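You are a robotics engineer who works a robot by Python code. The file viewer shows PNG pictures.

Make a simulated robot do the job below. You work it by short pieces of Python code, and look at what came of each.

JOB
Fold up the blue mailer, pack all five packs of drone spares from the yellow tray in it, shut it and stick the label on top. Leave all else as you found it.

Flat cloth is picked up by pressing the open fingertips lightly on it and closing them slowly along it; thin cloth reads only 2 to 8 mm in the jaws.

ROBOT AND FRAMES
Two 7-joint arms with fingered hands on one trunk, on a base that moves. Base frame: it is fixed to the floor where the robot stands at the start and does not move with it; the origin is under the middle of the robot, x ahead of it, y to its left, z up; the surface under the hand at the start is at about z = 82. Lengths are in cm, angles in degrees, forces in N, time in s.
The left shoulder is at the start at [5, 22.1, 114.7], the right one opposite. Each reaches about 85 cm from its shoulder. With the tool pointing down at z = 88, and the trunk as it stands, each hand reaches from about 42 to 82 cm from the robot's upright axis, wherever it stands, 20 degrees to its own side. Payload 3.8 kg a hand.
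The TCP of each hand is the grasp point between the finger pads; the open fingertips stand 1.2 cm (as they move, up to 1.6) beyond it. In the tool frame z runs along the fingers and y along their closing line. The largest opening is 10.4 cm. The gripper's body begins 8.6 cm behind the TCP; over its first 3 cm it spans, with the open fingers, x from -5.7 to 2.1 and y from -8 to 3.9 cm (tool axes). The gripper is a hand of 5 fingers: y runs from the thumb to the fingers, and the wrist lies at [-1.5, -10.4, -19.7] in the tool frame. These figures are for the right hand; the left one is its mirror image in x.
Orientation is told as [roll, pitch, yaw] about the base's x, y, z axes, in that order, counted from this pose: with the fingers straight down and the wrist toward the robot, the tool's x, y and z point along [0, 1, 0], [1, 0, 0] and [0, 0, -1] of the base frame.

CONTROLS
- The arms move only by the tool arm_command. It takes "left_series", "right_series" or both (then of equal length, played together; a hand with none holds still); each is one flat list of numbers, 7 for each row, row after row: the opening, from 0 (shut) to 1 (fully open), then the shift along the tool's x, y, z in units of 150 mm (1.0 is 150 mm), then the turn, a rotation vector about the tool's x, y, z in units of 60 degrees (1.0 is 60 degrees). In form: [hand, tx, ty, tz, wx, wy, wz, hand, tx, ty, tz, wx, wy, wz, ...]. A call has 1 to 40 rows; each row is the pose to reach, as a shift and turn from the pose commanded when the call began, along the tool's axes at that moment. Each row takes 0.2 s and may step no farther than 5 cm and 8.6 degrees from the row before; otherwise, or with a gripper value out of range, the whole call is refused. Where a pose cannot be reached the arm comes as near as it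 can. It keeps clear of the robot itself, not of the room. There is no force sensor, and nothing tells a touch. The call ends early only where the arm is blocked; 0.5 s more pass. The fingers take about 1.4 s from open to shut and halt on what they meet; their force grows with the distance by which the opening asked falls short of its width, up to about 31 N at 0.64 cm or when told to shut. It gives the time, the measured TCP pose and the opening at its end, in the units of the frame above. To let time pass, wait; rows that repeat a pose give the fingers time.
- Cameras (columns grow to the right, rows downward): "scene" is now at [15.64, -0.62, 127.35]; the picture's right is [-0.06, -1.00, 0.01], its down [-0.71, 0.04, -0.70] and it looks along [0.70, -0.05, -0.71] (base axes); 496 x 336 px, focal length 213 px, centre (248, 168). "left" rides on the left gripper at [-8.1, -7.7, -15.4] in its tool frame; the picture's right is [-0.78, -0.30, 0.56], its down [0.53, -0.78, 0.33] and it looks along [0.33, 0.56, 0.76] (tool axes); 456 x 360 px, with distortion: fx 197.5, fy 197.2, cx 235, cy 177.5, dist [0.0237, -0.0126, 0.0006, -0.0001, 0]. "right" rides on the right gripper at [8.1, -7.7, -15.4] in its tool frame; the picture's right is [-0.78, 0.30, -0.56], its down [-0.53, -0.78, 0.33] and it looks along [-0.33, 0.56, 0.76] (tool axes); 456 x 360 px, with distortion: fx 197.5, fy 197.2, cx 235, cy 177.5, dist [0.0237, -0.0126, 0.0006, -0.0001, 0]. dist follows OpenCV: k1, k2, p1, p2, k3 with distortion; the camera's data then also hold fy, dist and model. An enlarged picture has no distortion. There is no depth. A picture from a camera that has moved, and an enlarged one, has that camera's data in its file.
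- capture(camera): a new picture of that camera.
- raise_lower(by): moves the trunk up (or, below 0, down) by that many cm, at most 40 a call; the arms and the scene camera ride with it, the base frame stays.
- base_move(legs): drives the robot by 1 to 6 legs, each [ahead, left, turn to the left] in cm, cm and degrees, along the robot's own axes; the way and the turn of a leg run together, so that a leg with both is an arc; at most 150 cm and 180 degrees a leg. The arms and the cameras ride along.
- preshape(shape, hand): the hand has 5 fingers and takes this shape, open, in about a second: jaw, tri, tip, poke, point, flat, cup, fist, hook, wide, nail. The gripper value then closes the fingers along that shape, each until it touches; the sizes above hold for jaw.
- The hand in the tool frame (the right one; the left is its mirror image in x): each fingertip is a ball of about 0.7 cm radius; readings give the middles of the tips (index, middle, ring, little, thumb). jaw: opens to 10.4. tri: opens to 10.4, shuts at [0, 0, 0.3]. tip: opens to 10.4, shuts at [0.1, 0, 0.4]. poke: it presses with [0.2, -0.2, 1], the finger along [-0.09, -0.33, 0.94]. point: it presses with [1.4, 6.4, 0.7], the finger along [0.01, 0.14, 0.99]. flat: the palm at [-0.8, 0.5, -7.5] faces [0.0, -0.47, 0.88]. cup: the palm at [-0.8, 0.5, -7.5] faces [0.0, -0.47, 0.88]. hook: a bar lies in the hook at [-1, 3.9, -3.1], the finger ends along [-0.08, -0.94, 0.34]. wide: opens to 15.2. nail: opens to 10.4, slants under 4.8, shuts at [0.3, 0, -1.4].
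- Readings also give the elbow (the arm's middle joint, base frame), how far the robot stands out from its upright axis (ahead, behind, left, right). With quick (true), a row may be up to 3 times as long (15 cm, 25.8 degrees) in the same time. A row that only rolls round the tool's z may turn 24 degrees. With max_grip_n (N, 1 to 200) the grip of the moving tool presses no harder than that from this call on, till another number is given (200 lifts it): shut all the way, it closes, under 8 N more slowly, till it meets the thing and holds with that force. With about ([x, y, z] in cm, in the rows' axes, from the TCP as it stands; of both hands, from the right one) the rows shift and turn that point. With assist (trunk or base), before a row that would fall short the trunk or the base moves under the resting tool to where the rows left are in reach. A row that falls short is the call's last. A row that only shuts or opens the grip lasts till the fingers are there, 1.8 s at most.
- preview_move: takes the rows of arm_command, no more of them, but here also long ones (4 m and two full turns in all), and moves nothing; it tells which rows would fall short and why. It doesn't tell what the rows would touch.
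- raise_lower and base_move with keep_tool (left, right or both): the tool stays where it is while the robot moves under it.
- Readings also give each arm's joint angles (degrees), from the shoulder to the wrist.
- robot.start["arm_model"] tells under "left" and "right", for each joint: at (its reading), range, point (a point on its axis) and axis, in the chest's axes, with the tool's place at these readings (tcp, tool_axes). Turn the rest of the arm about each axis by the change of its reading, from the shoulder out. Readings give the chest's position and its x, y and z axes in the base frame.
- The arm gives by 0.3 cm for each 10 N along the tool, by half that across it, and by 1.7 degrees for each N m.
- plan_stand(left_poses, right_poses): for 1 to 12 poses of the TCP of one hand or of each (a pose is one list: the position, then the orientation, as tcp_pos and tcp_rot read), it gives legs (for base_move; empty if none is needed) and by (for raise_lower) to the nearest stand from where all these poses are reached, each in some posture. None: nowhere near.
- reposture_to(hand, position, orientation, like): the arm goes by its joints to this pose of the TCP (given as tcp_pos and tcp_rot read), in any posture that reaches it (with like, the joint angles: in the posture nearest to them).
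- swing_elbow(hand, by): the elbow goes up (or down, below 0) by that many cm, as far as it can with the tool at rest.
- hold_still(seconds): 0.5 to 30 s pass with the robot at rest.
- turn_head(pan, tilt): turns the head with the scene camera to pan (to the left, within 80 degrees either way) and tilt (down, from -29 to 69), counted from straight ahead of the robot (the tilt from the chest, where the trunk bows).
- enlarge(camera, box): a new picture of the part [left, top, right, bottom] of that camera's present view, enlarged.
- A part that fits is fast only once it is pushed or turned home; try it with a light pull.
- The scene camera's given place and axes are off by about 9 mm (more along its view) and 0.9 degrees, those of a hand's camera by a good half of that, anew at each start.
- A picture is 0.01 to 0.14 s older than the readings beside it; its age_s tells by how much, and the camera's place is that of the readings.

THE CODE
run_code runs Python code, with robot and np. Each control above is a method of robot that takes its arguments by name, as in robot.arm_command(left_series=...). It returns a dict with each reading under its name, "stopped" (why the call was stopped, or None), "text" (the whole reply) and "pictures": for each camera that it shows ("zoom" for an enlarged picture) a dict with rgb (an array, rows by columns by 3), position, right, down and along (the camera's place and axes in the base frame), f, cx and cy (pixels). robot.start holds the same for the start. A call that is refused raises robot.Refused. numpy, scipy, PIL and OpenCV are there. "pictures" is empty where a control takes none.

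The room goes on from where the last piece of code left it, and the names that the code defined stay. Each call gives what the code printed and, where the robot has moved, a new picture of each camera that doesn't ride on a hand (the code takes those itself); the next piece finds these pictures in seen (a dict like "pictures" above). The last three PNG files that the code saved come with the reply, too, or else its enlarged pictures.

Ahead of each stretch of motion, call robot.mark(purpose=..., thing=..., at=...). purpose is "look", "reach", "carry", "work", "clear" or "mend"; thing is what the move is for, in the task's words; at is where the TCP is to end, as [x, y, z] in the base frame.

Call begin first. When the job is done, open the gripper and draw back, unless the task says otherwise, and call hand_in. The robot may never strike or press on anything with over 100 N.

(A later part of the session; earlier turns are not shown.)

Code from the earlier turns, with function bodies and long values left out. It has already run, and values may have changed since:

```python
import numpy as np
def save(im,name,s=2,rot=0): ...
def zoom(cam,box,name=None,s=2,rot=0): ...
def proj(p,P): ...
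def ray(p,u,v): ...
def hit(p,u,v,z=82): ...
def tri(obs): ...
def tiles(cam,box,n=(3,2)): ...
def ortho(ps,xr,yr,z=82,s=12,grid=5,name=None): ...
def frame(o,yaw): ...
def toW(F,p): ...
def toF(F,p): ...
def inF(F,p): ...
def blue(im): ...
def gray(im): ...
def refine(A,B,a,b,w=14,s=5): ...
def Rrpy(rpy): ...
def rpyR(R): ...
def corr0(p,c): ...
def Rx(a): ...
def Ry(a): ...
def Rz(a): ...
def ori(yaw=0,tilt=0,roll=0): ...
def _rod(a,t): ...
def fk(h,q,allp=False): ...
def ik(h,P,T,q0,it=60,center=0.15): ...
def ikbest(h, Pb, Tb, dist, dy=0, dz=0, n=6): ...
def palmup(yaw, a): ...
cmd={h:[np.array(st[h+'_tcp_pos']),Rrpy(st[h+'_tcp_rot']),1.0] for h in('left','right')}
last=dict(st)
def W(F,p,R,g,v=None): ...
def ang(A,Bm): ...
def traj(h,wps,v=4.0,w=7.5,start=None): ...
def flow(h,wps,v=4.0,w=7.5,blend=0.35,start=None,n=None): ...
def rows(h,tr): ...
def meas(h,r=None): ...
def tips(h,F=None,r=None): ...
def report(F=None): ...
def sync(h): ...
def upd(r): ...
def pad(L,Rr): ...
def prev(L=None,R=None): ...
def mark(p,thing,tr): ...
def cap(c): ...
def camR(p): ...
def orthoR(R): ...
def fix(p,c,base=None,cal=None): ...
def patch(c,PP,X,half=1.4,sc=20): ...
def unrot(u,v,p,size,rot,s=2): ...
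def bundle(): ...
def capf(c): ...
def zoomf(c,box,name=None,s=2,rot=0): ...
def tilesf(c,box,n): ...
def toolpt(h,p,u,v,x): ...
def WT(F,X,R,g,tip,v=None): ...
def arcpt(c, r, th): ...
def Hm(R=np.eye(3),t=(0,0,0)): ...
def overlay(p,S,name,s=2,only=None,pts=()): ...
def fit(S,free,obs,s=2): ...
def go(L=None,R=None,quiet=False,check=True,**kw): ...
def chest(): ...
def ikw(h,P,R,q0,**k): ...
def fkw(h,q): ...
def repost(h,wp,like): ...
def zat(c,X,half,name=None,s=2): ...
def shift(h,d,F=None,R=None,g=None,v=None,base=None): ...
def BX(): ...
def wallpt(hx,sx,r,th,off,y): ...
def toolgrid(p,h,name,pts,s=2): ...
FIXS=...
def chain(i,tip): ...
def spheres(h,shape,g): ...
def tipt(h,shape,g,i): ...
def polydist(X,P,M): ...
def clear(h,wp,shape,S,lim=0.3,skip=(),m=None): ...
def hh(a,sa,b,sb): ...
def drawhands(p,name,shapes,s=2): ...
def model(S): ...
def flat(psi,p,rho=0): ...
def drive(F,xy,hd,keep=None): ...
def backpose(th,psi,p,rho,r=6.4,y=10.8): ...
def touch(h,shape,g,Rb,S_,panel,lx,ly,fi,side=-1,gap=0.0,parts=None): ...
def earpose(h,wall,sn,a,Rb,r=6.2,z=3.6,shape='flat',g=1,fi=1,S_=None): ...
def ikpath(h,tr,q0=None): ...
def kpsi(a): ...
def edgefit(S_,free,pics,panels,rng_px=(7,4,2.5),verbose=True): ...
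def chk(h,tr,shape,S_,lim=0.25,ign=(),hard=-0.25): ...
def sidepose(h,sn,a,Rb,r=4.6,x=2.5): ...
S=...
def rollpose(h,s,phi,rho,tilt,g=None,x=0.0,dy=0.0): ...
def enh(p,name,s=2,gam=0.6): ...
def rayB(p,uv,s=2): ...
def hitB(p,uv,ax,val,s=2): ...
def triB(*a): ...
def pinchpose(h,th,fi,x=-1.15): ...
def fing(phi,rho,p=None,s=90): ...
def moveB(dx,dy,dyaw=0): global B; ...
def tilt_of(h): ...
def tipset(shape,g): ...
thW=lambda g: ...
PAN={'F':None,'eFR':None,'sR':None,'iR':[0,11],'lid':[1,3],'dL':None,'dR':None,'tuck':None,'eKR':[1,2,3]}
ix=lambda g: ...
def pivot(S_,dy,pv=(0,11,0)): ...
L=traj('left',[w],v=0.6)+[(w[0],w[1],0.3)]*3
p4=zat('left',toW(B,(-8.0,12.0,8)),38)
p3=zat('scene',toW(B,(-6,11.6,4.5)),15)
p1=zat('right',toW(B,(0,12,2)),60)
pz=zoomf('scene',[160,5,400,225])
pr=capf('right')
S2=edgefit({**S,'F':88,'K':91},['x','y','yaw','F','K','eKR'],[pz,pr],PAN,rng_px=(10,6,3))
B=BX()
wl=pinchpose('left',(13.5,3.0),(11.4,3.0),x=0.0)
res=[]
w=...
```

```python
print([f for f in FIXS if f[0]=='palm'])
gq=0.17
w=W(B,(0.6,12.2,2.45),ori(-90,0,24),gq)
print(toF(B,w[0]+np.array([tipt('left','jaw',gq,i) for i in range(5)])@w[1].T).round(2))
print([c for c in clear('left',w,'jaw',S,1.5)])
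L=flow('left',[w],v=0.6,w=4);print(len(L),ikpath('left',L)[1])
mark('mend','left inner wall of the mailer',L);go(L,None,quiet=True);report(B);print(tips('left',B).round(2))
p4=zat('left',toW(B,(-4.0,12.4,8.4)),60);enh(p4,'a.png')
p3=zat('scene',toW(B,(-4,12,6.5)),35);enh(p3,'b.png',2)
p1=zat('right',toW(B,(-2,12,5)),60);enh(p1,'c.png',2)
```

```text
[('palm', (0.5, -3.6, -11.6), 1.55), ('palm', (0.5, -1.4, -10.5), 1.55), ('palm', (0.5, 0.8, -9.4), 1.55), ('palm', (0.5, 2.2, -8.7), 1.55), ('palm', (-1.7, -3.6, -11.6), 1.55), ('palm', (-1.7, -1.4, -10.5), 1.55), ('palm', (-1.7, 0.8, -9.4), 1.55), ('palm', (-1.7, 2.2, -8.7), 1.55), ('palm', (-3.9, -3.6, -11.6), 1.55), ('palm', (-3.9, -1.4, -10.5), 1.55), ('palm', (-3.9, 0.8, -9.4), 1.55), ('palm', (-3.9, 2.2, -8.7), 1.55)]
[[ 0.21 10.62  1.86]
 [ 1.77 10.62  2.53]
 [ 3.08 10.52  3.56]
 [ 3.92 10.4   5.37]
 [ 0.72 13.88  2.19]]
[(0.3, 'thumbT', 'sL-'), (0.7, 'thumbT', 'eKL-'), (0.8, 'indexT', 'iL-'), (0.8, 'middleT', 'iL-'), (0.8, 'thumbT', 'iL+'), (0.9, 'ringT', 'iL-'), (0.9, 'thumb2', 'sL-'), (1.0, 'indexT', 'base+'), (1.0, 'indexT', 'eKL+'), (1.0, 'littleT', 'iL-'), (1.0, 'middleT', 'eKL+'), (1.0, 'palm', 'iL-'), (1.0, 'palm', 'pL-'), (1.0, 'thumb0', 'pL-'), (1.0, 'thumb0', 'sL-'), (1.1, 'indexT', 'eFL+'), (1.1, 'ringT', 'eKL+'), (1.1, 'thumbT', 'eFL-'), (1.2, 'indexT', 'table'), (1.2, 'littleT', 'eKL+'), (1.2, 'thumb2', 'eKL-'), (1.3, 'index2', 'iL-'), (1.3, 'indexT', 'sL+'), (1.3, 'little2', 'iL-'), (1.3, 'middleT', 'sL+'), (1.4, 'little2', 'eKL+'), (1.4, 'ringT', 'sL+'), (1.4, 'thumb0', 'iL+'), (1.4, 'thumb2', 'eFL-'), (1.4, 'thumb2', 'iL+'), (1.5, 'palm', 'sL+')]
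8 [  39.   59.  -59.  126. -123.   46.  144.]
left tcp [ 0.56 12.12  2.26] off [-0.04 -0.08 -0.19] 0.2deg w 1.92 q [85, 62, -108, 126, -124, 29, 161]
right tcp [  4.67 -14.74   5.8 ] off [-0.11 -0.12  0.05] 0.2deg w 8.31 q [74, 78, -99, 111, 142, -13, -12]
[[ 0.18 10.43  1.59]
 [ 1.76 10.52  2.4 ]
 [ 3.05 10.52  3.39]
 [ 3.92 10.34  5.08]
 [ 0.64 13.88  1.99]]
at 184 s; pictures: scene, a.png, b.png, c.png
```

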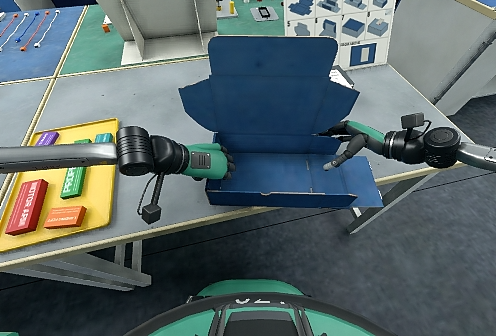

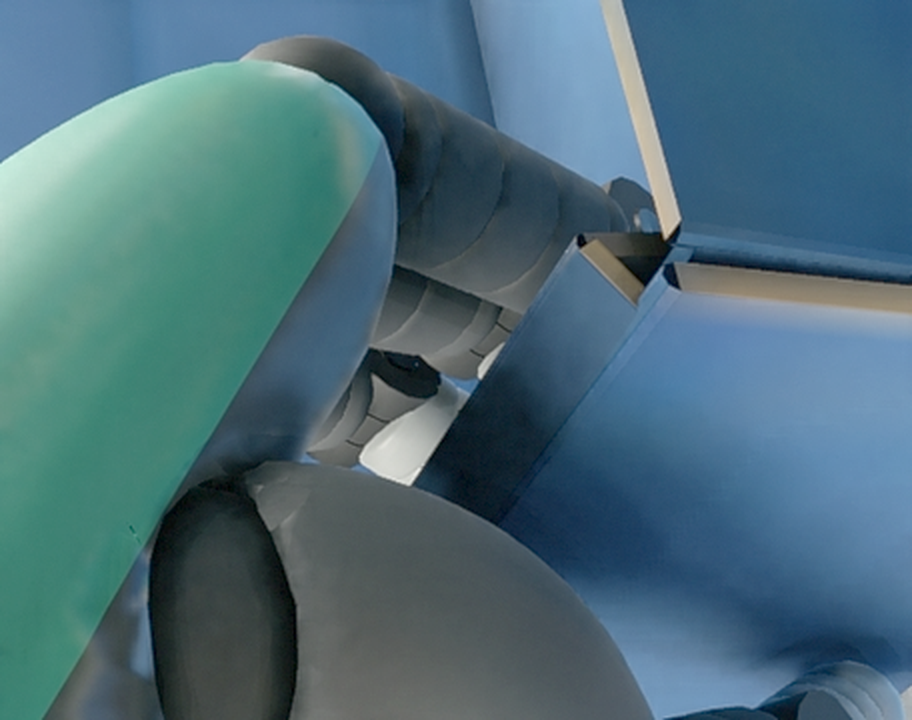

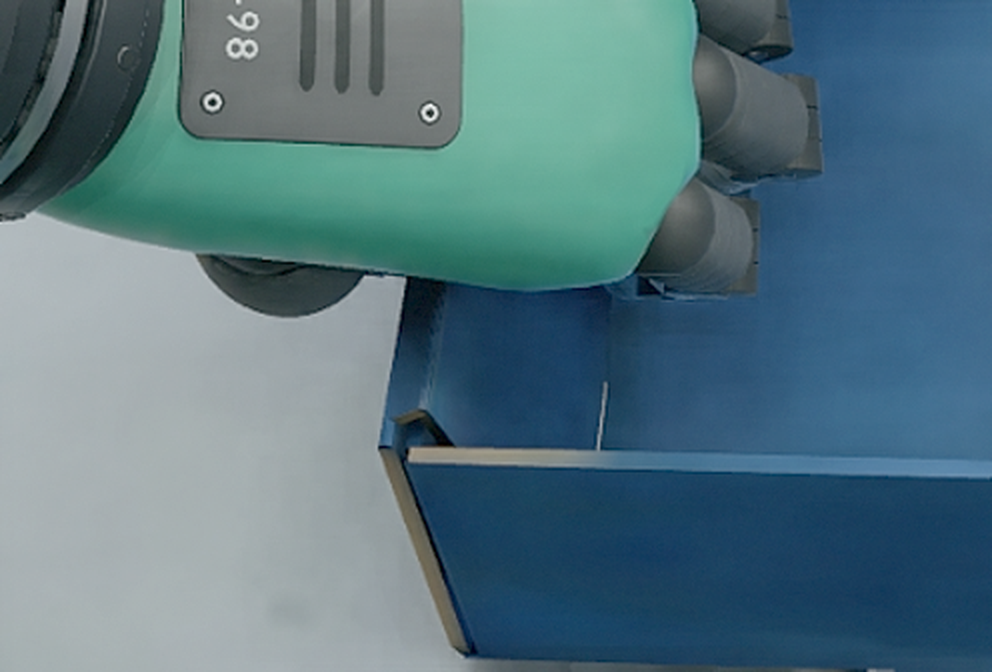

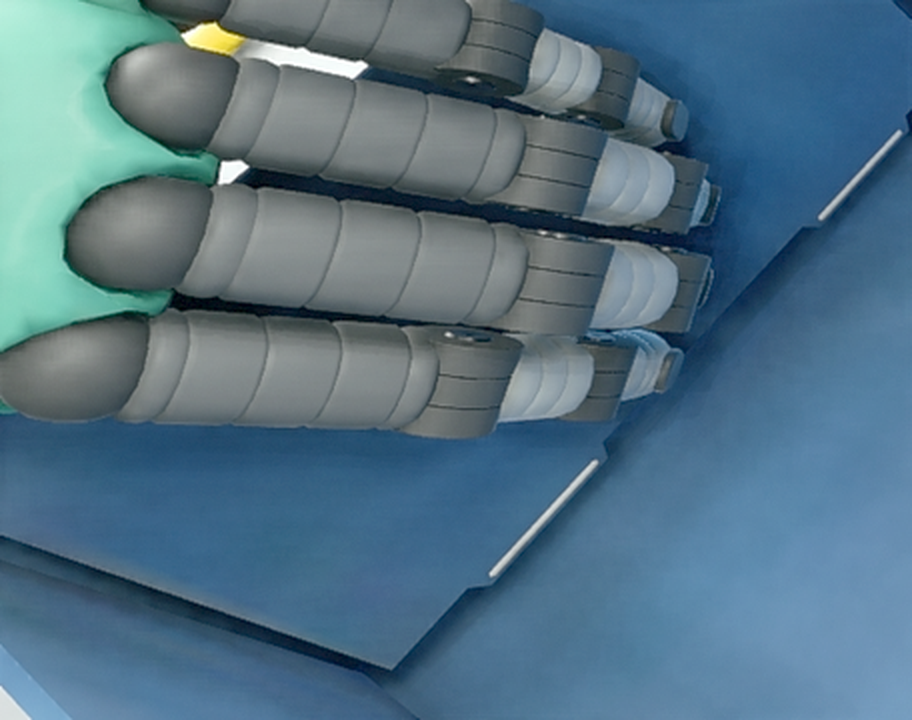

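```python
pz=zoomf('scene',[160,5,400,225]);pr=capf('right')
for dy in(-2,-4): S2=edgefit({**pivot(S,dy),'F':88,'K':88},['x','y','yaw','F','K','eKR'],[pz,pr],PAN,rng_px=(10,6,3))
S.update(S2);B=BX();print(tips('left',B).round(2));report(B)
xc=toF(B,cmd['left'][0])
for ro in(36,40,43):
    w=W(B,(xc[0]+0.4,12.3,2.3),ori(-90,0,ro),0.14)
    print(ro,toF(B,w[0]+np.array([tipt('left','jaw',0.14,i) for i in range(5)])@w[1].T).round(1).tolist())
    print([c for c in clear('left',w,'jaw',S,1.0) if not c[1].endswith('T') or c[2] in('base+','table')])
prev(flow('left',[w],v=0.6,w=4),None)
overlay(pz,S,'a.png',2)
```

```text
{'x': -9.22, 'y': -0.87, 'yaw': -15.08, 'F': 87.68, 'K': 89.7, 'eKR': -0.35} n 298 med 0.107
{'x': -9.21, 'y': -0.83, 'yaw': -15.14, 'F': 87.62, 'K': 89.73, 'eKR': -0.48} n 298 med 0.108
[[-1.22 10.22  1.59]
 [ 0.35 10.42  2.4 ]
 [ 1.63 10.5   3.39]
 [ 2.51 10.39  5.08]
 [-1.01 13.69  1.99]]
left tcp [-0.97 11.93  2.26] off [-0.04 -0.08 -0.19] 0.2deg w 1.92 q [85, 62, -108, 126, -124, 29, 161]
right tcp [  5.02 -14.57   5.8 ] off [-0.1  -0.12  0.05] 0.2deg w 8.31 q [74, 78, -99, 111, 142, -13, -12]
36 [[-0.8, 10.9, 1.6], [0.6, 10.9, 2.6], [1.7, 10.8, 3.9], [2.1, 10.6, 5.8], [-0.4, 13.8, 2.1]]
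[(-0.2, 'palm', 'iL-'), (-0.2, 'palm', 'pL-'), (0.4, 'palm', 'sL+'), (0.5, 'palm', 'eFL+'), (0.7, 'thumb0', 'pL-'), (0.7, 'thumb0', 'sL-'), (0.8, 'indexT', 'base+'), (0.8, 'thumb2', 'sL-'), (1.0, 'indexT', 'table')]
40 [[-0.7, 10.9, 1.6], [0.6, 10.9, 2.7], [1.5, 10.8, 4.0], [1.9, 10.6, 6.0], [-0.3, 13.8, 2.1]]
[(-0.5, 'palm', 'iL-'), (-0.5, 'palm', 'pL-'), (0.0, 'palm', 'sL+'), (0.1, 'palm', 'eFL+'), (0.4, 'palm', 'F+'), (0.7, 'indexT', 'base+'), (0.7, 'thumb0', 'pL-'), (0.7, 'thumb0', 'sL-'), (0.8, 'thumb2', 'sL-'), (0.9, 'indexT', 'table')]
43 [[-0.7, 10.9, 1.6], [0.5, 10.9, 2.8], [1.5, 10.8, 4.2], [1.7, 10.6, 6.1], [-0.3, 13.8, 2.1]]
[(-0.8, 'palm', 'iL-'), (-0.8, 'palm', 'pL-'), (-0.2, 'palm', 'eFL+'), (-0.2, 'palm', 'sL+'), (-0.1, 'palm', 'F+'), (0.7, 'indexT', 'base+'), (0.7, 'thumb0', 'pL-'), (0.7, 'thumb0', 'sL-'), (0.8, 'thumb2', 'sL-'), (0.9, 'index0', 'F+'), (0.9, 'indexT', 'table')]
PREVIEW 7 rows: every row is in reach
left fingertips at the last pose, as now bent (base frame): [[55.1, -9.6, 83.6], [56.2, -10.1, 84.8], [57.0, -10.6, 86.2], [57.1, -10.9, 88.1], [57.3, -6.9, 84.1]]
at 184 s; pictures: scene, a.png
```

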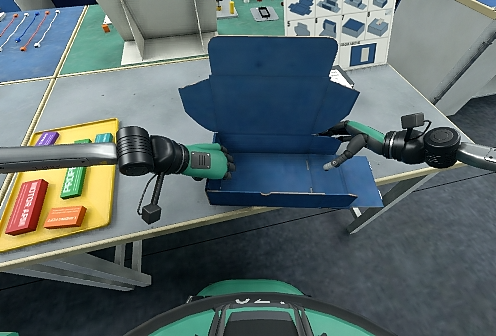

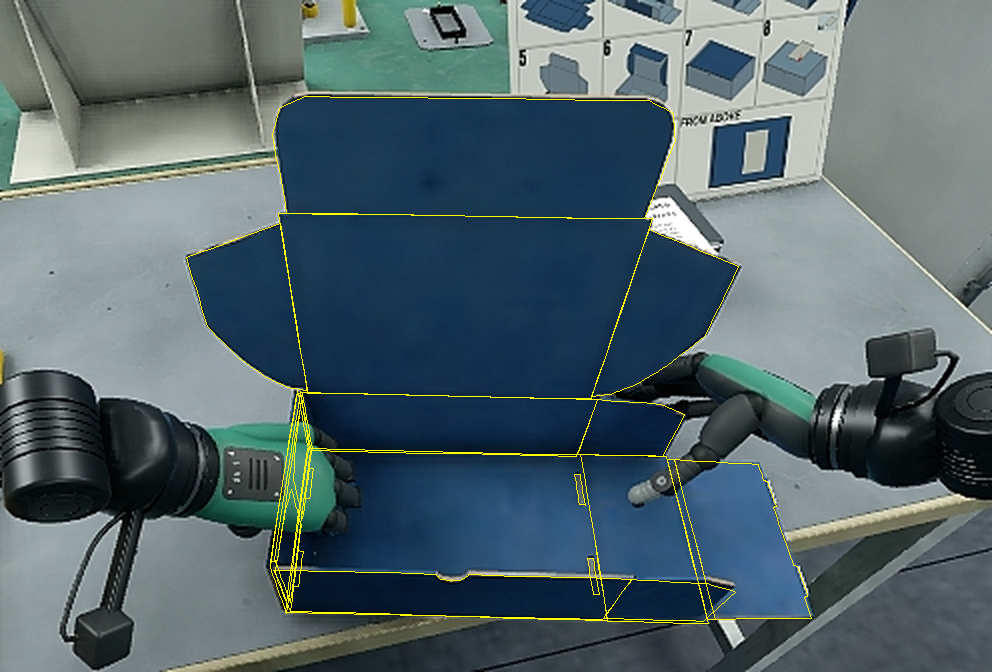

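```python
w=W(B,(-0.75,12.2,2.45),ori(-90,0,36),0.14)
L=flow('left',[w],v=0.6,w=3)
mark('mend','left inner wall of the mailer',L);go(L,None,quiet=True);report(B);print(tips('left',B).round(2))
p4=zat('left',toW(B,(-5.5,12.4,8.4)),60);enh(p4,'a.png')
p3=zat('scene',toW(B,(-4,12,6.5)),35);enh(p3,'b.png',2)
p1=zat('right',toW(B,(-2,12,4)),60);enh(p1,'c.png',2)
```

```text
left tcp [-1.   12.22  2.36] off [-0.25  0.02 -0.09] 0.6deg w 1.33 q [68, 66, -96, 130, -143, 28, 160]
right tcp [  4.99 -14.57   5.77] off [-0.13 -0.12  0.02] 0.2deg w 8.31 q [73, 78, -99, 111, 142, -13, -13]
[[-1.27 11.03  1.65]
 [ 0.13 11.12  2.74]
 [ 1.31 11.21  3.99]
 [ 1.69 11.13  5.82]
 [-0.87 13.3   2.23]]
at 186 s; pictures: scene, a.png, b.png, c.png
```

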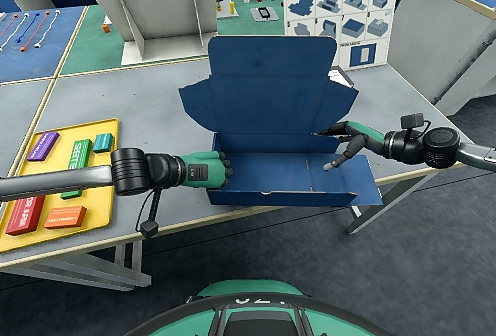

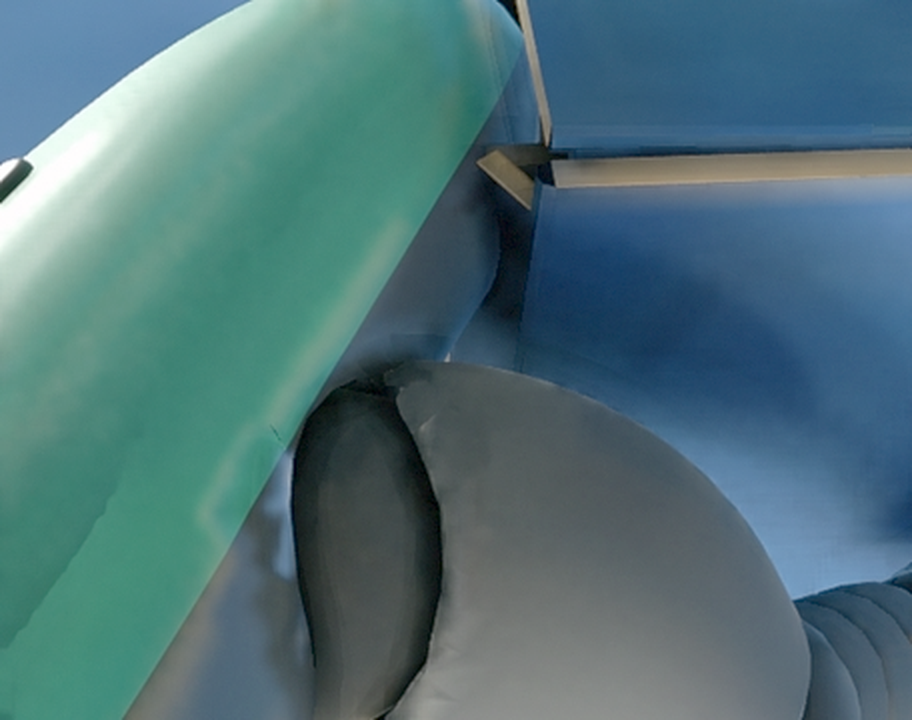

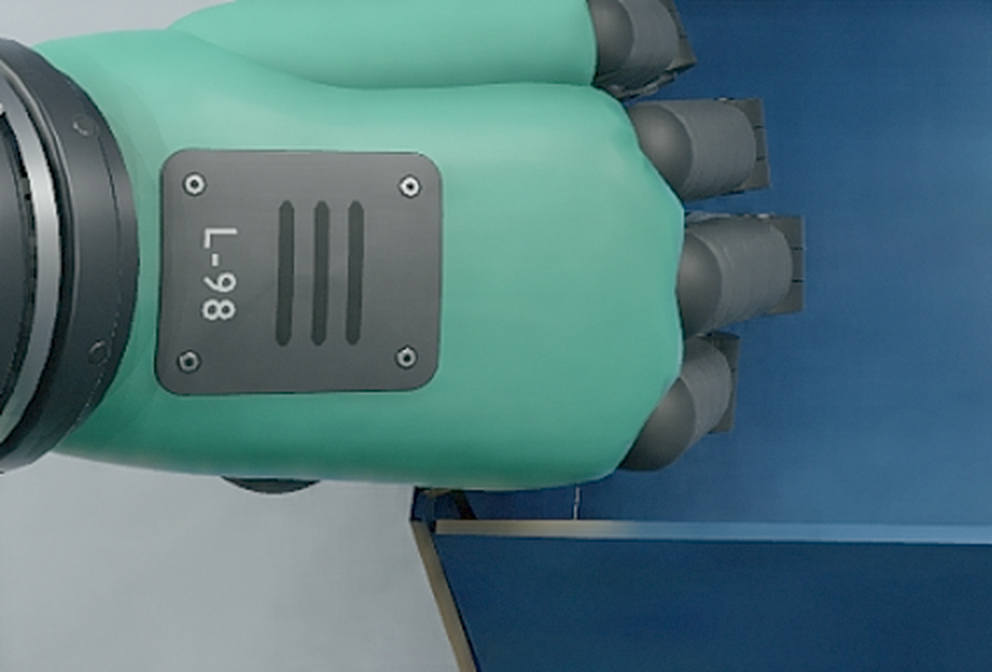

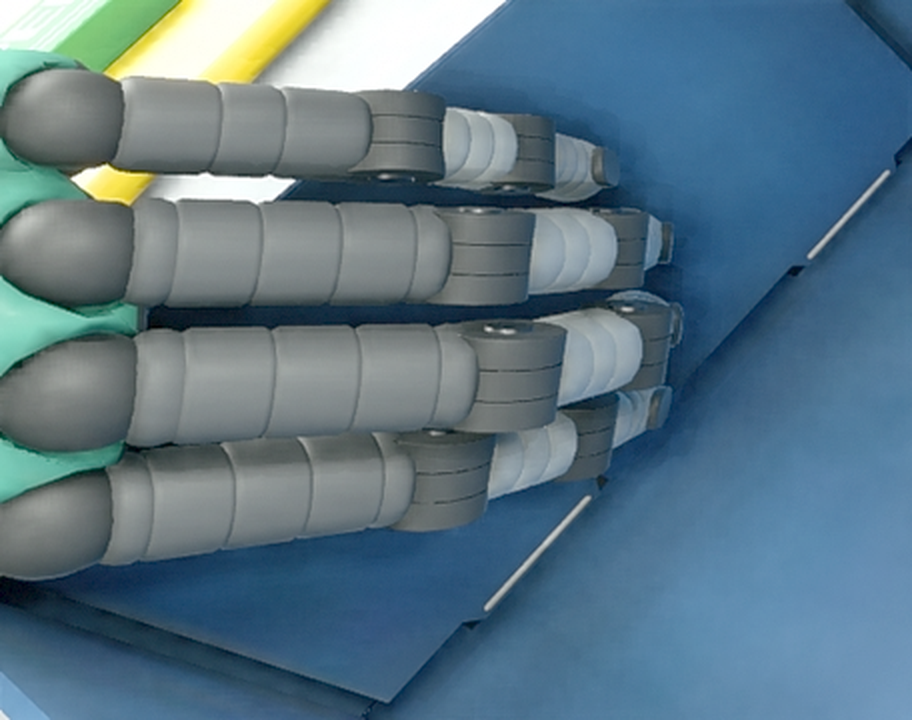

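```python
w0=W(B,(-0.9,12.2,2.45),ori(-90,0,36),0.0)
w=W(B,(-0.9,12.2,1.35),ori(-90,0,38),0.0)
L=traj('left',[w0])*2+traj('left',[w],v=0.3,start=w0[:3])
mark('work','left inner wall of the mailer',L);go(L,None,quiet=True,max_grip_n=12);report(B);print(tips('left',B).round(2))
p4=zat('left',toW(B,(-7.5,12.4,8.2)),38);enh(p4,'a.png')
p3=zat('right',toW(B,(-4.3,12,0.4)),25);enh(p3,'b.png',1.5)
p1=zat('right',toW(B,(4.3,12,0.4)),25);enh(p1,'c.png',1.5)
```

```text
left tcp [-0.91 12.17  2.13] off [-0.01 -0.03  0.78] 0.9deg w 1.17 q [60, 67, -88, 130, -145, 28, 159]
right tcp [  4.99 -14.44   5.8 ] off [-0.13  0.01  0.05] 0.4deg w 8.31 q [74, 78, -99, 111, 141, -13, -12]
[[-1.21 11.18  1.48]
 [ 0.18 11.17  2.54]
 [ 1.2  11.17  3.79]
 [ 1.62 11.2   5.66]
 [-0.73 13.19  2.03]]
at 188 s; pictures: scene, a.png, b.png, c.png
```

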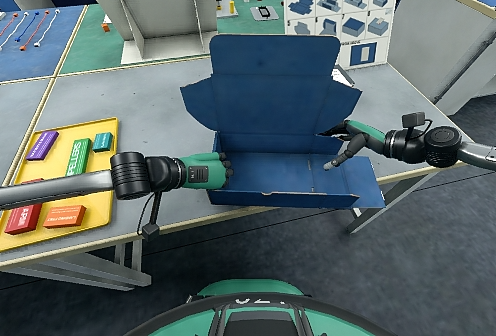

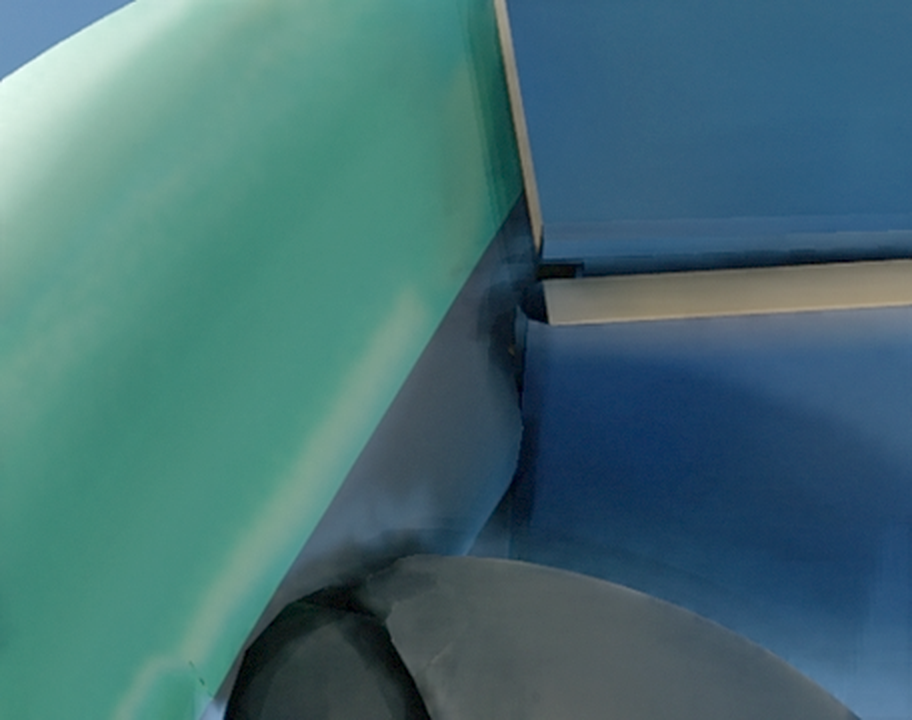

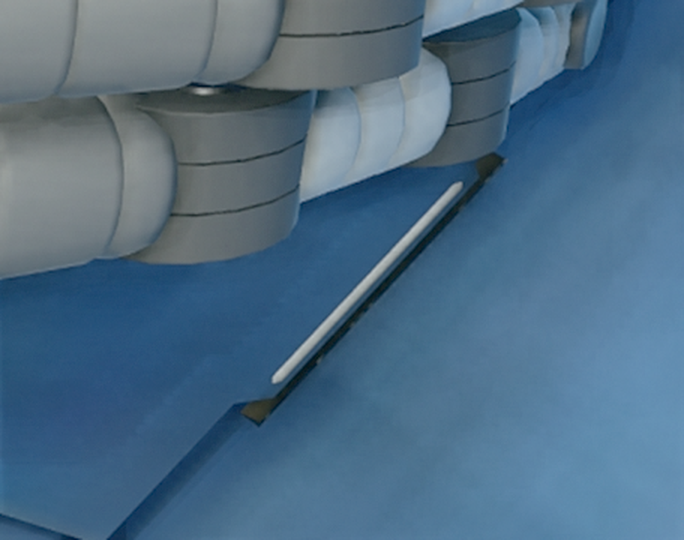

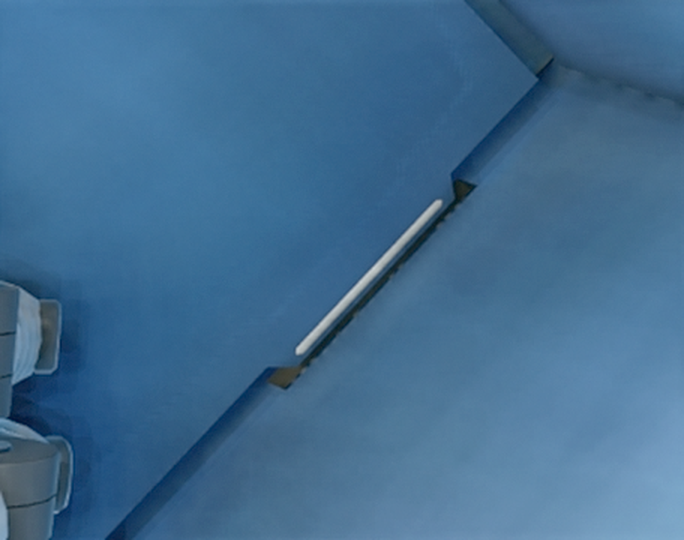

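```python
w=W(B,(-0.9,12.2,0.7),ori(-90,0,39.5),0.0)
L=traj('left',[w],v=0.25)
mark('work','left inner wall of the mailer',L);go(L,None,quiet=True);report(B);print(tips('left',B).round(2))
p4=zat('left',toW(B,(-7.5,12.4,8.2)),38);enh(p4,'a.png')
p3=zat('right',toW(B,(-4.3,12,0.4)),25);enh(p3,'b.png',1.5)
p1=zat('right',toW(B,(4.3,12,0.4)),25);enh(p1,'c.png',1.5)
```

```text
left tcp [-1.1  11.87  1.91] off [-0.2  -0.33  1.21] 1.8deg w 1.22 q [54, 66, -82, 130, -145, 29, 155]
right tcp [  4.95 -14.47   5.81] off [-0.18 -0.02  0.06] 0.4deg w 8.31 q [74, 78, -99, 111, 142, -13, -12]
[[-1.44 10.92  1.38]
 [-0.02 10.87  2.34]
 [ 0.99 10.85  3.6 ]
 [ 1.39 10.88  5.46]
 [-0.81 13.01  2.07]]
at 188 s; pictures: scene, a.png, b.png, c.png
```

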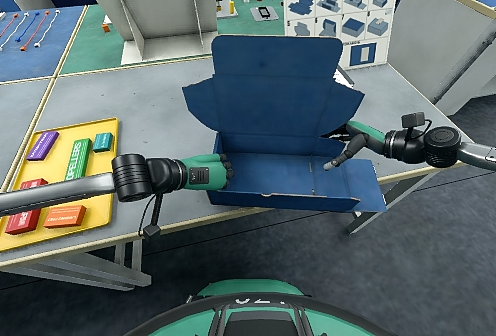

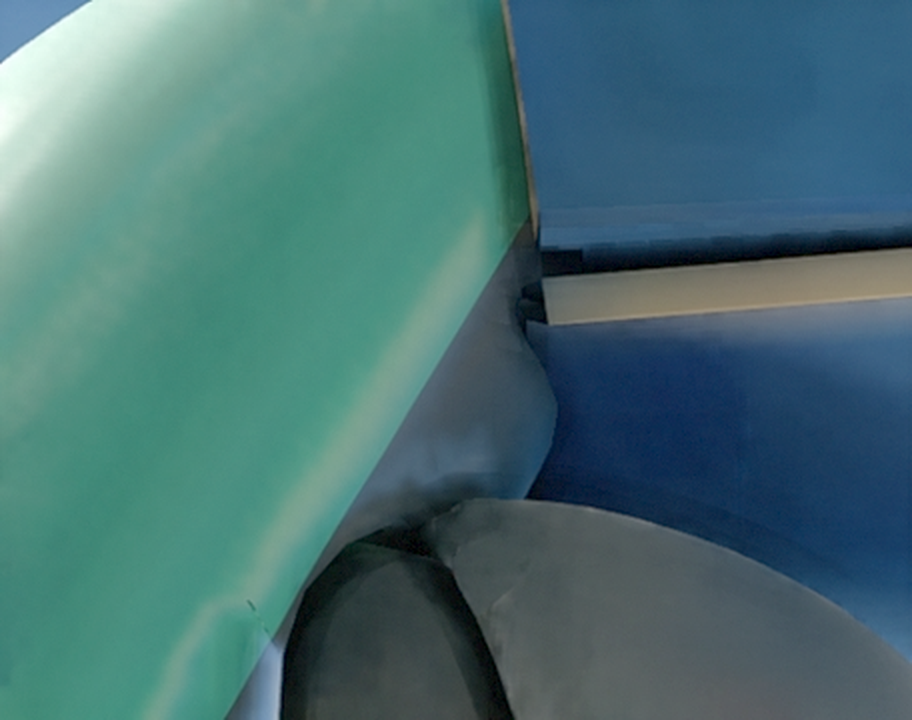

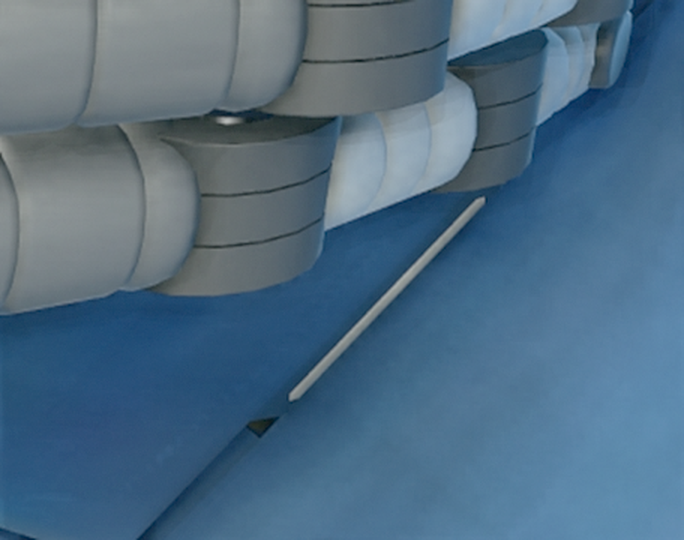

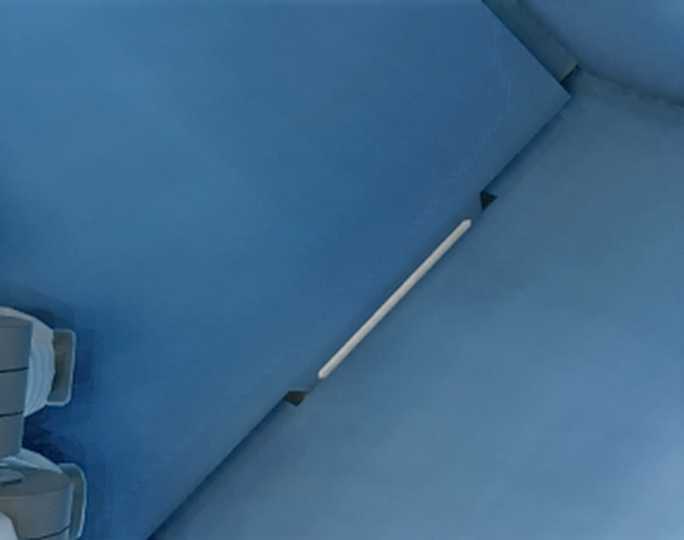

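```python
hb=lambda p,uv,ax,v:hitB(p,uv,ax,v,1.5)
sl=[hb(p1,uv,2,0.2) for uv in((297,406),(497,195))];print(sl)
for yy in(-0.05,0.05,0.15): print(yy,[hb(p1,uv,1,sl[0][1]+yy) for uv in((291,391),(481,193),(321,376),(468,222),(570,97))])
p5=zat('right',toW(B,(4.3,11.7,0.4)),38);enh(p5,'a.png',2.5,0.5)
p6=zat('scene',toW(B,(-4,11.6,2.5)),20);enh(p6,'b.png',2,0.5)
```

```text
[array([ 2.66, 11.21,  0.2 ]), array([ 6.07, 11.13,  0.2 ])]
-0.05 [array([ 2.75, 11.16,  0.43]), array([ 5.96, 11.16,  0.37]), array([ 3.09, 11.16,  0.27]), array([ 5.59, 11.16,  0.22]), array([ 7.61, 11.16,  0.37])]
0.05 [array([ 2.77, 11.26,  0.36]), array([ 5.99, 11.26,  0.3 ]), array([ 3.11, 11.26,  0.2 ]), array([ 5.62, 11.26,  0.16]), array([ 7.64, 11.26,  0.3 ])]
0.15 [array([ 2.78, 11.36,  0.3 ]), array([ 6.01, 11.36,  0.24]), array([ 3.12, 11.36,  0.14]), array([ 5.64, 11.36,  0.09]), array([ 7.67, 11.36,  0.24])]
at 188 s; pictures: a.png, b.png
```

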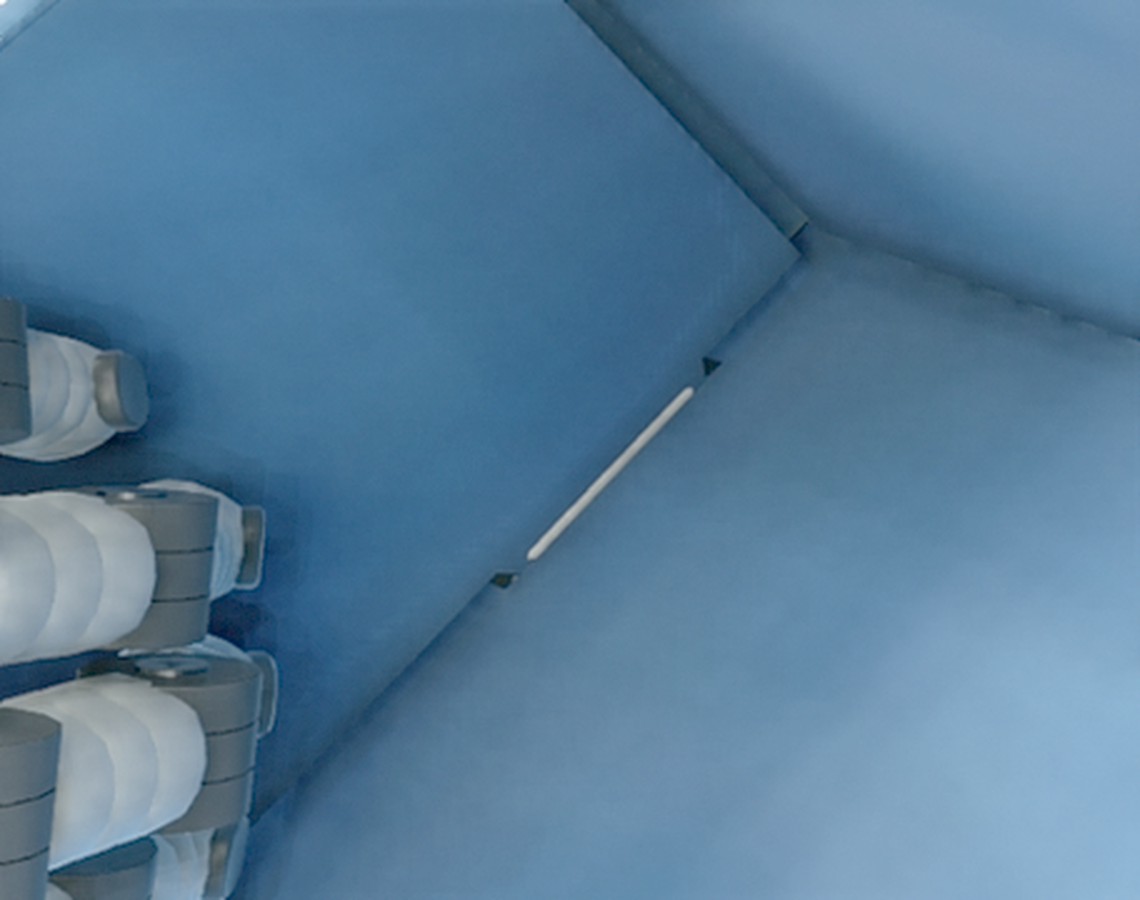

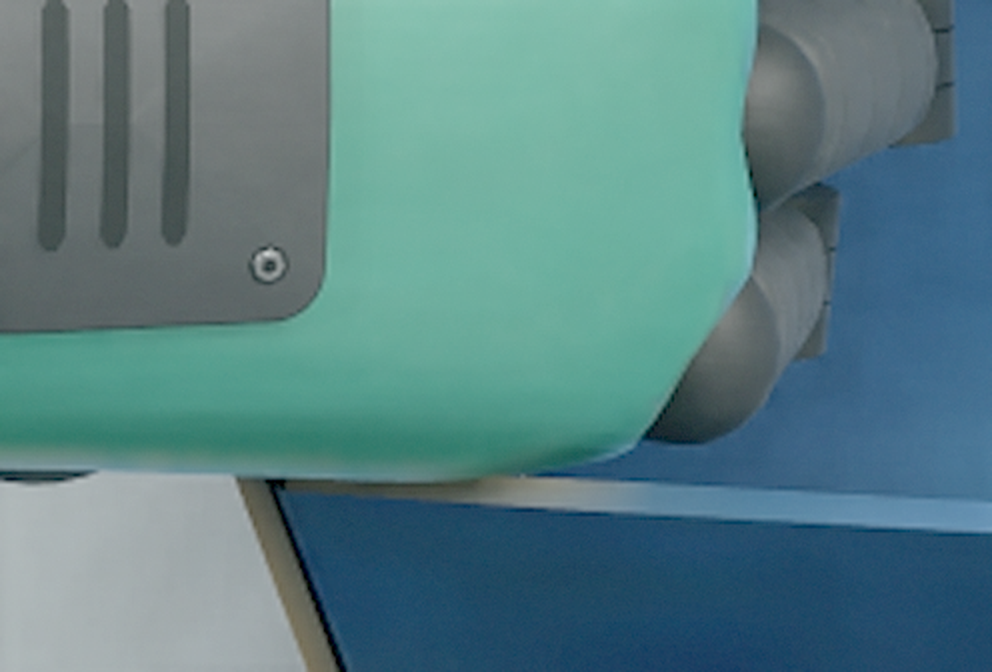

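```python
w=W(B,(-0.9,12.35,0.3),ori(-90,0,40),0.0)
L=traj('left',[w],v=0.2)
mark('work','left inner wall of the mailer',L);go(L,None,quiet=True,max_grip_n=18);report(B);print(tips('left',B).round(2))
p3=zat('right',toW(B,(-4.3,12,0.4)),25);enh(p3,'b.png',1.5)
p1=zat('right',toW(B,(4.3,12,0.4)),25);enh(p1,'c.png',1.5)
```

```text
left tcp [-1.09 11.92  1.92] off [-0.19 -0.43  1.62] 2.2deg w 1.05 q [49, 66, -77, 130, -144, 30, 153]
right tcp [  4.84 -14.54   5.73] off [-0.29 -0.09 -0.02] 0.4deg w 8.31 q [74, 78, -99, 111, 142, -13, -12]
[[-1.4  11.11  1.27]
 [-0.02 10.92  2.35]
 [ 0.98 10.9   3.61]
 [ 1.57 10.92  5.52]
 [-0.82 12.87  2.08]]
at 189 s; pictures: scene, b.png, c.png
```

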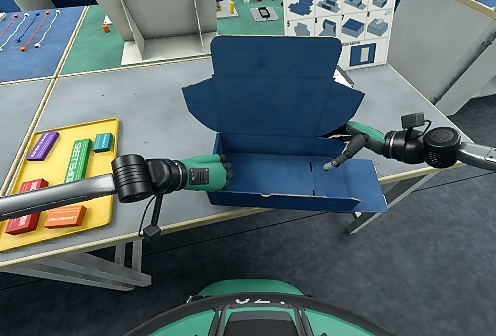

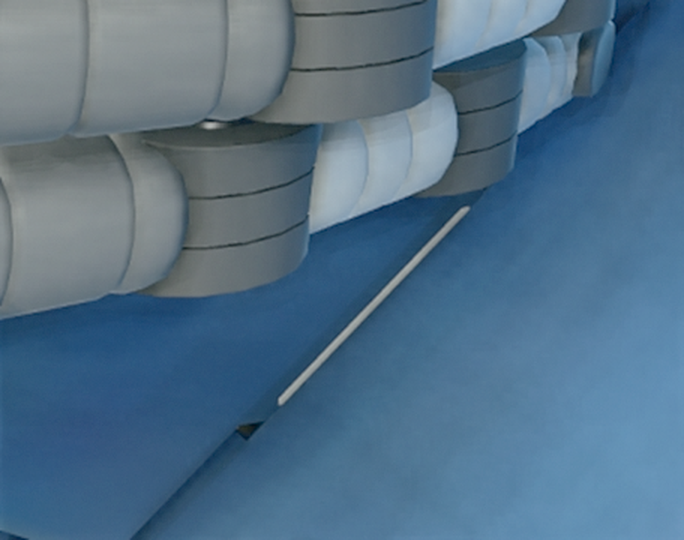

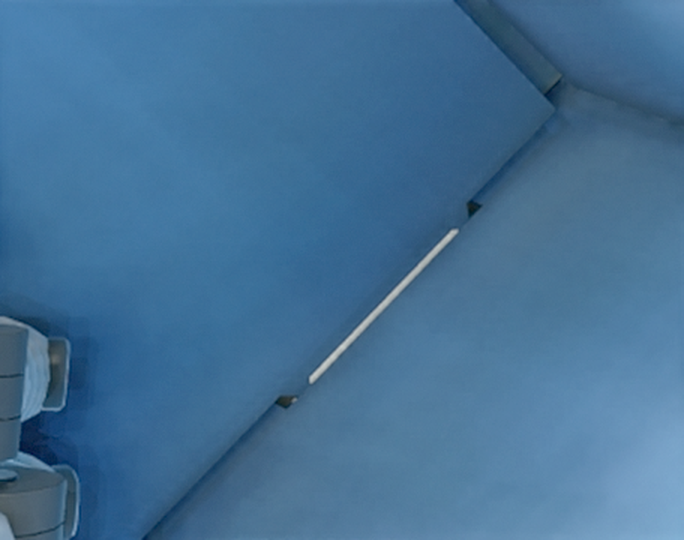

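```python
c=cmd['left'];w1=(c[0]+B['R']@np.array([0,-0.2,0.35]),c[1],0.22)
w2=W(B,(-1.0,11.95,3.0),ori(-90,0,36),0.25)
L=[w1]*3+traj('left',[w2],v=0.6,start=w1)
mark('clear','left inner wall of the mailer',L);go(L,None,quiet=True,max_grip_n=200);report(B);print(tips('left',B).round(2))
p4=zat('left',toW(B,(-7.5,12.4,8.2)),38);enh(p4,'a.png')
p3=zat('right',toW(B,(-2,12,3)),60);enh(p3,'b.png',1.5)
p1=zat('right',toW(B,(4.3,12,0.4)),25);enh(p1,'c.png',1.5)
```

```text
left tcp [-1.1  11.97  2.98] off [-0.1   0.02 -0.02] 0.4deg w 2.65 q [44, 66, -70, 131, -138, 34, 148]
right tcp [  5.09 -14.56   5.89] off [-0.04 -0.11  0.14] 0.3deg w 8.31 q [74, 78, -99, 111, 142, -13, -12]
[[-1.29  9.91  2.3 ]
 [ 0.02 10.03  3.26]
 [ 1.15 10.02  4.63]
 [ 1.63  9.79  6.5 ]
 [-0.88 14.11  2.78]]
at 191 s; pictures: scene, a.png, b.png, c.png
```

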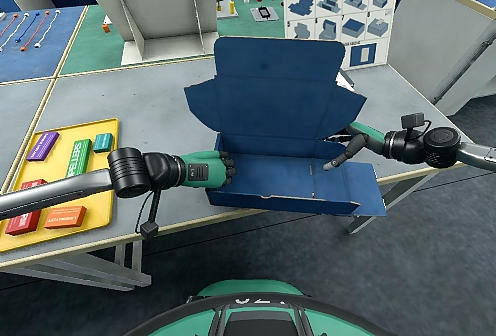

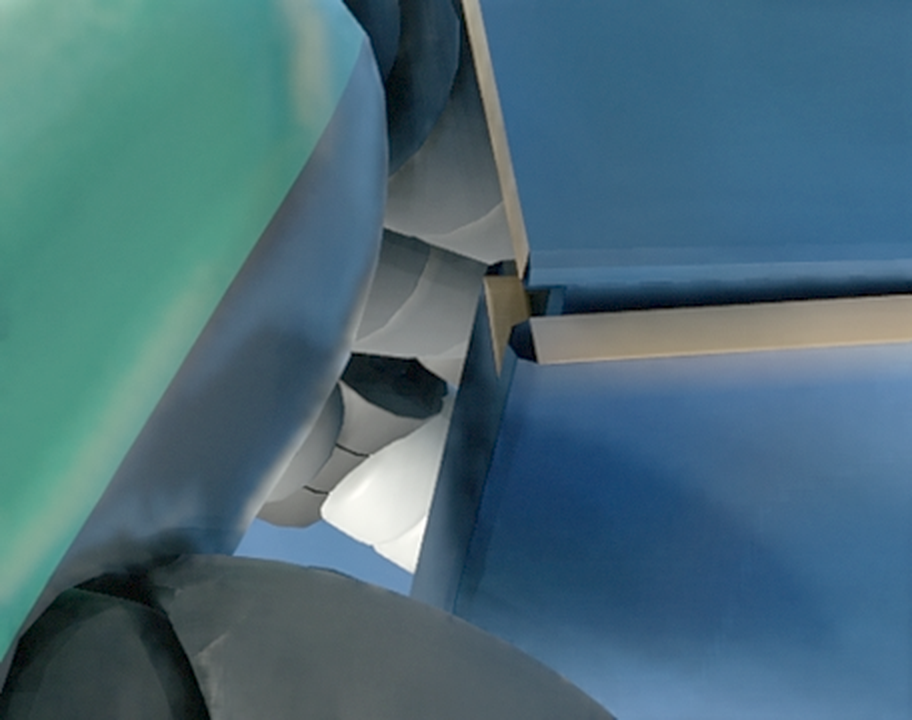

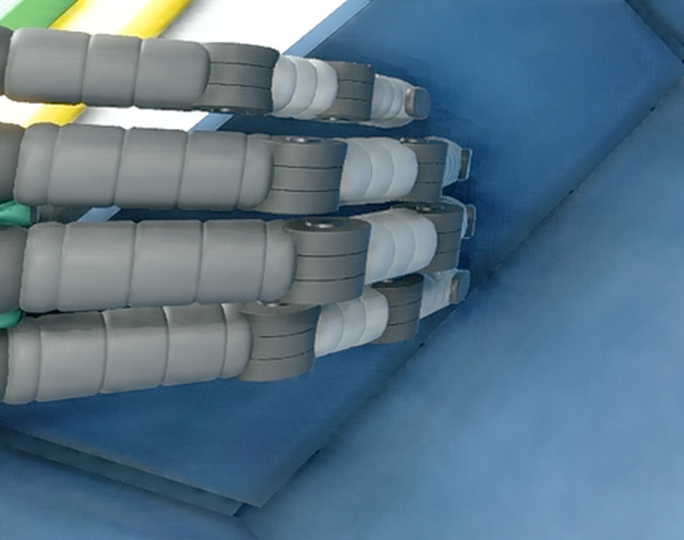

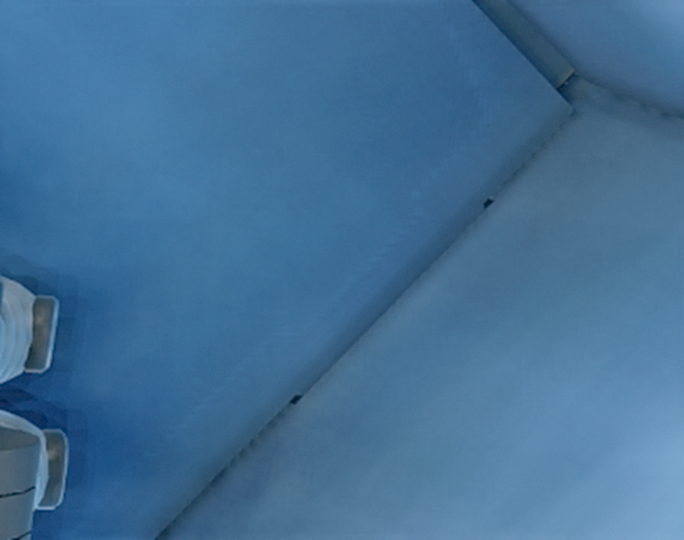

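```python
S.update(pL=90,iL=90)
pz=zoomf('scene',[160,5,420,225]);pr=capf('right')
for dy in(-3,-6): S2=edgefit({**pivot(S,dy),'F':88,'K':88},['x','y','yaw','F','K','eKR'],[pz,pr],PAN,rng_px=(12,8,5,3))
S.update(S2);S['eKR']=0;B=BX();print(tips('left',B).round(2));print(tips('right',B).round(2));report(B)
overlay(pz,S,'a.png',2)
def earplan():
    gd=lambda d:(d-1.5)/15.2
    Rb=lambda b,yaw=0:ori(yaw,0,50)@Rx(b)
    f=lambda X,b,g,yaw=0:WT(B,X,Rb(b,yaw),g,ix(g))
    sg=1 if (Rb(10)@thW(1))[2]>(Rb(0)@thW(1))[2] else -1
    return [f((8.6,-17.0,5.6),sg*6,0.75),f((7.2,-17.2,5.5),sg*15,0.9),f((5.4,-17.0,5.4),sg*17,1.0),f((5.4,-16.8,5.2),0,1.0),f((4.9,-16.7,4.9),0,gd(9.8),-2),f((3.65,-14.3,4.6),0,gd(7.3),-3.5),f((3.65,-8.3,4.4),0,gd(7.3),-3.5)]
EP=earplan()
TA=flow('right',EP[:4],v=1.5,w=5,blend=0.12)
TBk=flow('right',EP[4:],v=1.0,w=5,blend=0.15,start=TA[-1])
for w in TA+TBk: print(toF(B,w[0]+tipset('wide',w[2])[[0,2,4]]@w[1].T).round(1).tolist(),round(w[2],2),[c for c in clear('right',w,'wide',S,0.6) if not c[2].startswith('eKR')][:2],hh(cmd['left'],'jaw',w,'wide')[0])
prev(None,TA+TBk)
```

```text
{'x': -10.03, 'y': -1.1, 'yaw': -18.39, 'F': 87.63, 'K': 89.52, 'eKR': -2.13} n 285 med 0.096
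{'x': -10.03, 'y': -1.12, 'yaw': -18.39, 'F': 87.62, 'K': 89.54, 'eKR': -19.55} n 282 med 0.105
[[-1.17 10.35  2.3 ]
 [ 0.14 10.55  3.26]
 [ 1.26 10.6   4.63]
 [ 1.76 10.4   6.5 ]
 [-0.99 14.57  2.78]]
[[ 11.32 -12.13   6.2 ]
 [ 11.52 -13.19   4.8 ]
 [ 11.83 -14.39   3.89]
 [ 12.06 -16.49   3.66]
 [  1.64 -14.54   5.68]]
left tcp [-1.09 12.43  2.98] off [-0.1   0.02 -0.02] 0.4deg w 2.65 q [44, 66, -70, 131, -138, 34, 148]
right tcp [  6.59 -13.71   5.89] off [-0.03 -0.11  0.14] 0.3deg w 8.31 q [74, 78, -99, 111, 142, -13, -12]
[[11.1, -12.4, 6.0], [11.6, -14.7, 3.6], [1.2, -14.7, 5.6]] 0.57 [] 21.0
[[10.5, -13.4, 5.9], [11.0, -15.7, 3.5], [0.0, -15.6, 5.7]] 0.61 [] 21.7
[[9.9, -14.5, 5.8], [10.3, -16.9, 3.4], [-1.4, -16.5, 5.8]] 0.65 [] 22.6
[[9.3, -15.6, 5.7], [9.5, -18.0, 3.3], [-2.7, -17.4, 5.9]] 0.7 [] 23.5
[[8.7, -16.7, 5.6], [8.8, -19.1, 3.2], [-4.1, -18.4, 6.1]] 0.75 [] 24.6
[[7.9, -17.1, 5.5], [8.1, -19.5, 3.1], [-5.8, -19.5, 6.8]] 0.82 [] 25.2
[[7.2, -17.2, 5.5], [7.3, -19.5, 3.0], [-7.5, -20.5, 7.5]] 0.9 [] 24.9
[[6.2, -17.1, 5.4], [6.4, -19.5, 2.9], [-9.1, -20.9, 7.9]] 0.95 [] 24.6
[[5.4, -17.0, 5.4], [5.6, -19.4, 2.9], [-10.6, -20.8, 7.8]] 1.0 [] 24.2
[[5.5, -16.9, 5.3], [5.6, -19.3, 2.8], [-10.9, -19.7, 6.9]] 1.0 [] 24.2
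[[5.5, -16.9, 5.3], [5.6, -19.3, 2.8], [-11.1, -18.6, 6.0]] 1.0 [] 24.2
[[5.4, -16.8, 5.2], [5.5, -19.2, 2.7], [-11.3, -17.6, 5.1]] 1.0 [] 24.1
[[5.4, -16.8, 5.2], [5.5, -19.2, 2.7], [-11.3, -17.3, 4.8]] 1.0 [(0.4, 'thumb1', 'eFR-')] 24.1
[[5.3, -16.7, 5.1], [5.4, -19.1, 2.6], [-10.7, -17.1, 4.7]] 0.96 [(-0.1, 'thumb1', 'eFR-'), (0.4, 'thumb2', 'eFR-')] 23.9
[[5.2, -16.4, 4.8], [5.3, -18.9, 2.4], [-9.0, -16.7, 4.4]] 0.83 [(-1.0, 'thumb2', 'eFR+'), (-0.3, 'thumb1', 'eFR+')] 23.7
[[5.0, -16.4, 4.7], [5.1, -18.8, 2.3], [-7.0, -16.6, 4.3]] 0.69 [(0.6, 'thumbT', 'eFR+')] 23.2
[[4.6, -16.0, 4.8], [4.6, -18.4, 2.4], [-5.0, -16.1, 4.4]] 0.53 [] 22.4
[[4.1, -15.1, 4.7], [4.1, -17.5, 2.3], [-4.1, -15.1, 4.3]] 0.44 [] 21.4
[[3.8, -14.2, 4.6], [3.8, -16.6, 2.3], [-3.8, -14.2, 4.2]] 0.4 [] 20.5
[[3.7, -13.2, 4.6], [3.6, -15.6, 2.2], [-3.7, -13.2, 4.2]] 0.38 [] 19.5
[[3.6, -12.3, 4.5], [3.6, -14.7, 2.2], [-3.7, -12.3, 4.1]] 0.38 [] 18.6
[[3.6, -11.3, 4.5], [3.6, -13.8, 2.2], [-3.7, -11.4, 4.1]] 0.38 [] 17.7
[[3.6, -10.4, 4.5], [3.6, -12.8, 2.1], [-3.7, -10.4, 4.1]] 0.38 [] 16.8
[[3.7, -9.5, 4.4], [3.6, -11.9, 2.1], [-3.7, -9.5, 4.0]] 0.38 [] 15.8
[[3.6, -8.6, 4.4], [3.6, -11.0, 2.1], [-3.7, -8.6, 4.0]] 0.38 [] 15.0
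[[3.6, -8.3, 4.4], [3.6, -10.7, 2.1], [-3.7, -8.3, 4.0]] 0.38 [] 14.7
PREVIEW 26 rows: every row is in reach
right fingertips at the last pose, as now bent (base frame): [[48.3, -28.7, 86.5], [47.6, -29.5, 85.2], [46.8, -30.6, 84.2], [45.4, -32.2, 84.0], [40.3, -22.8, 86.0]]
at 191 s; pictures: scene, a.png
```

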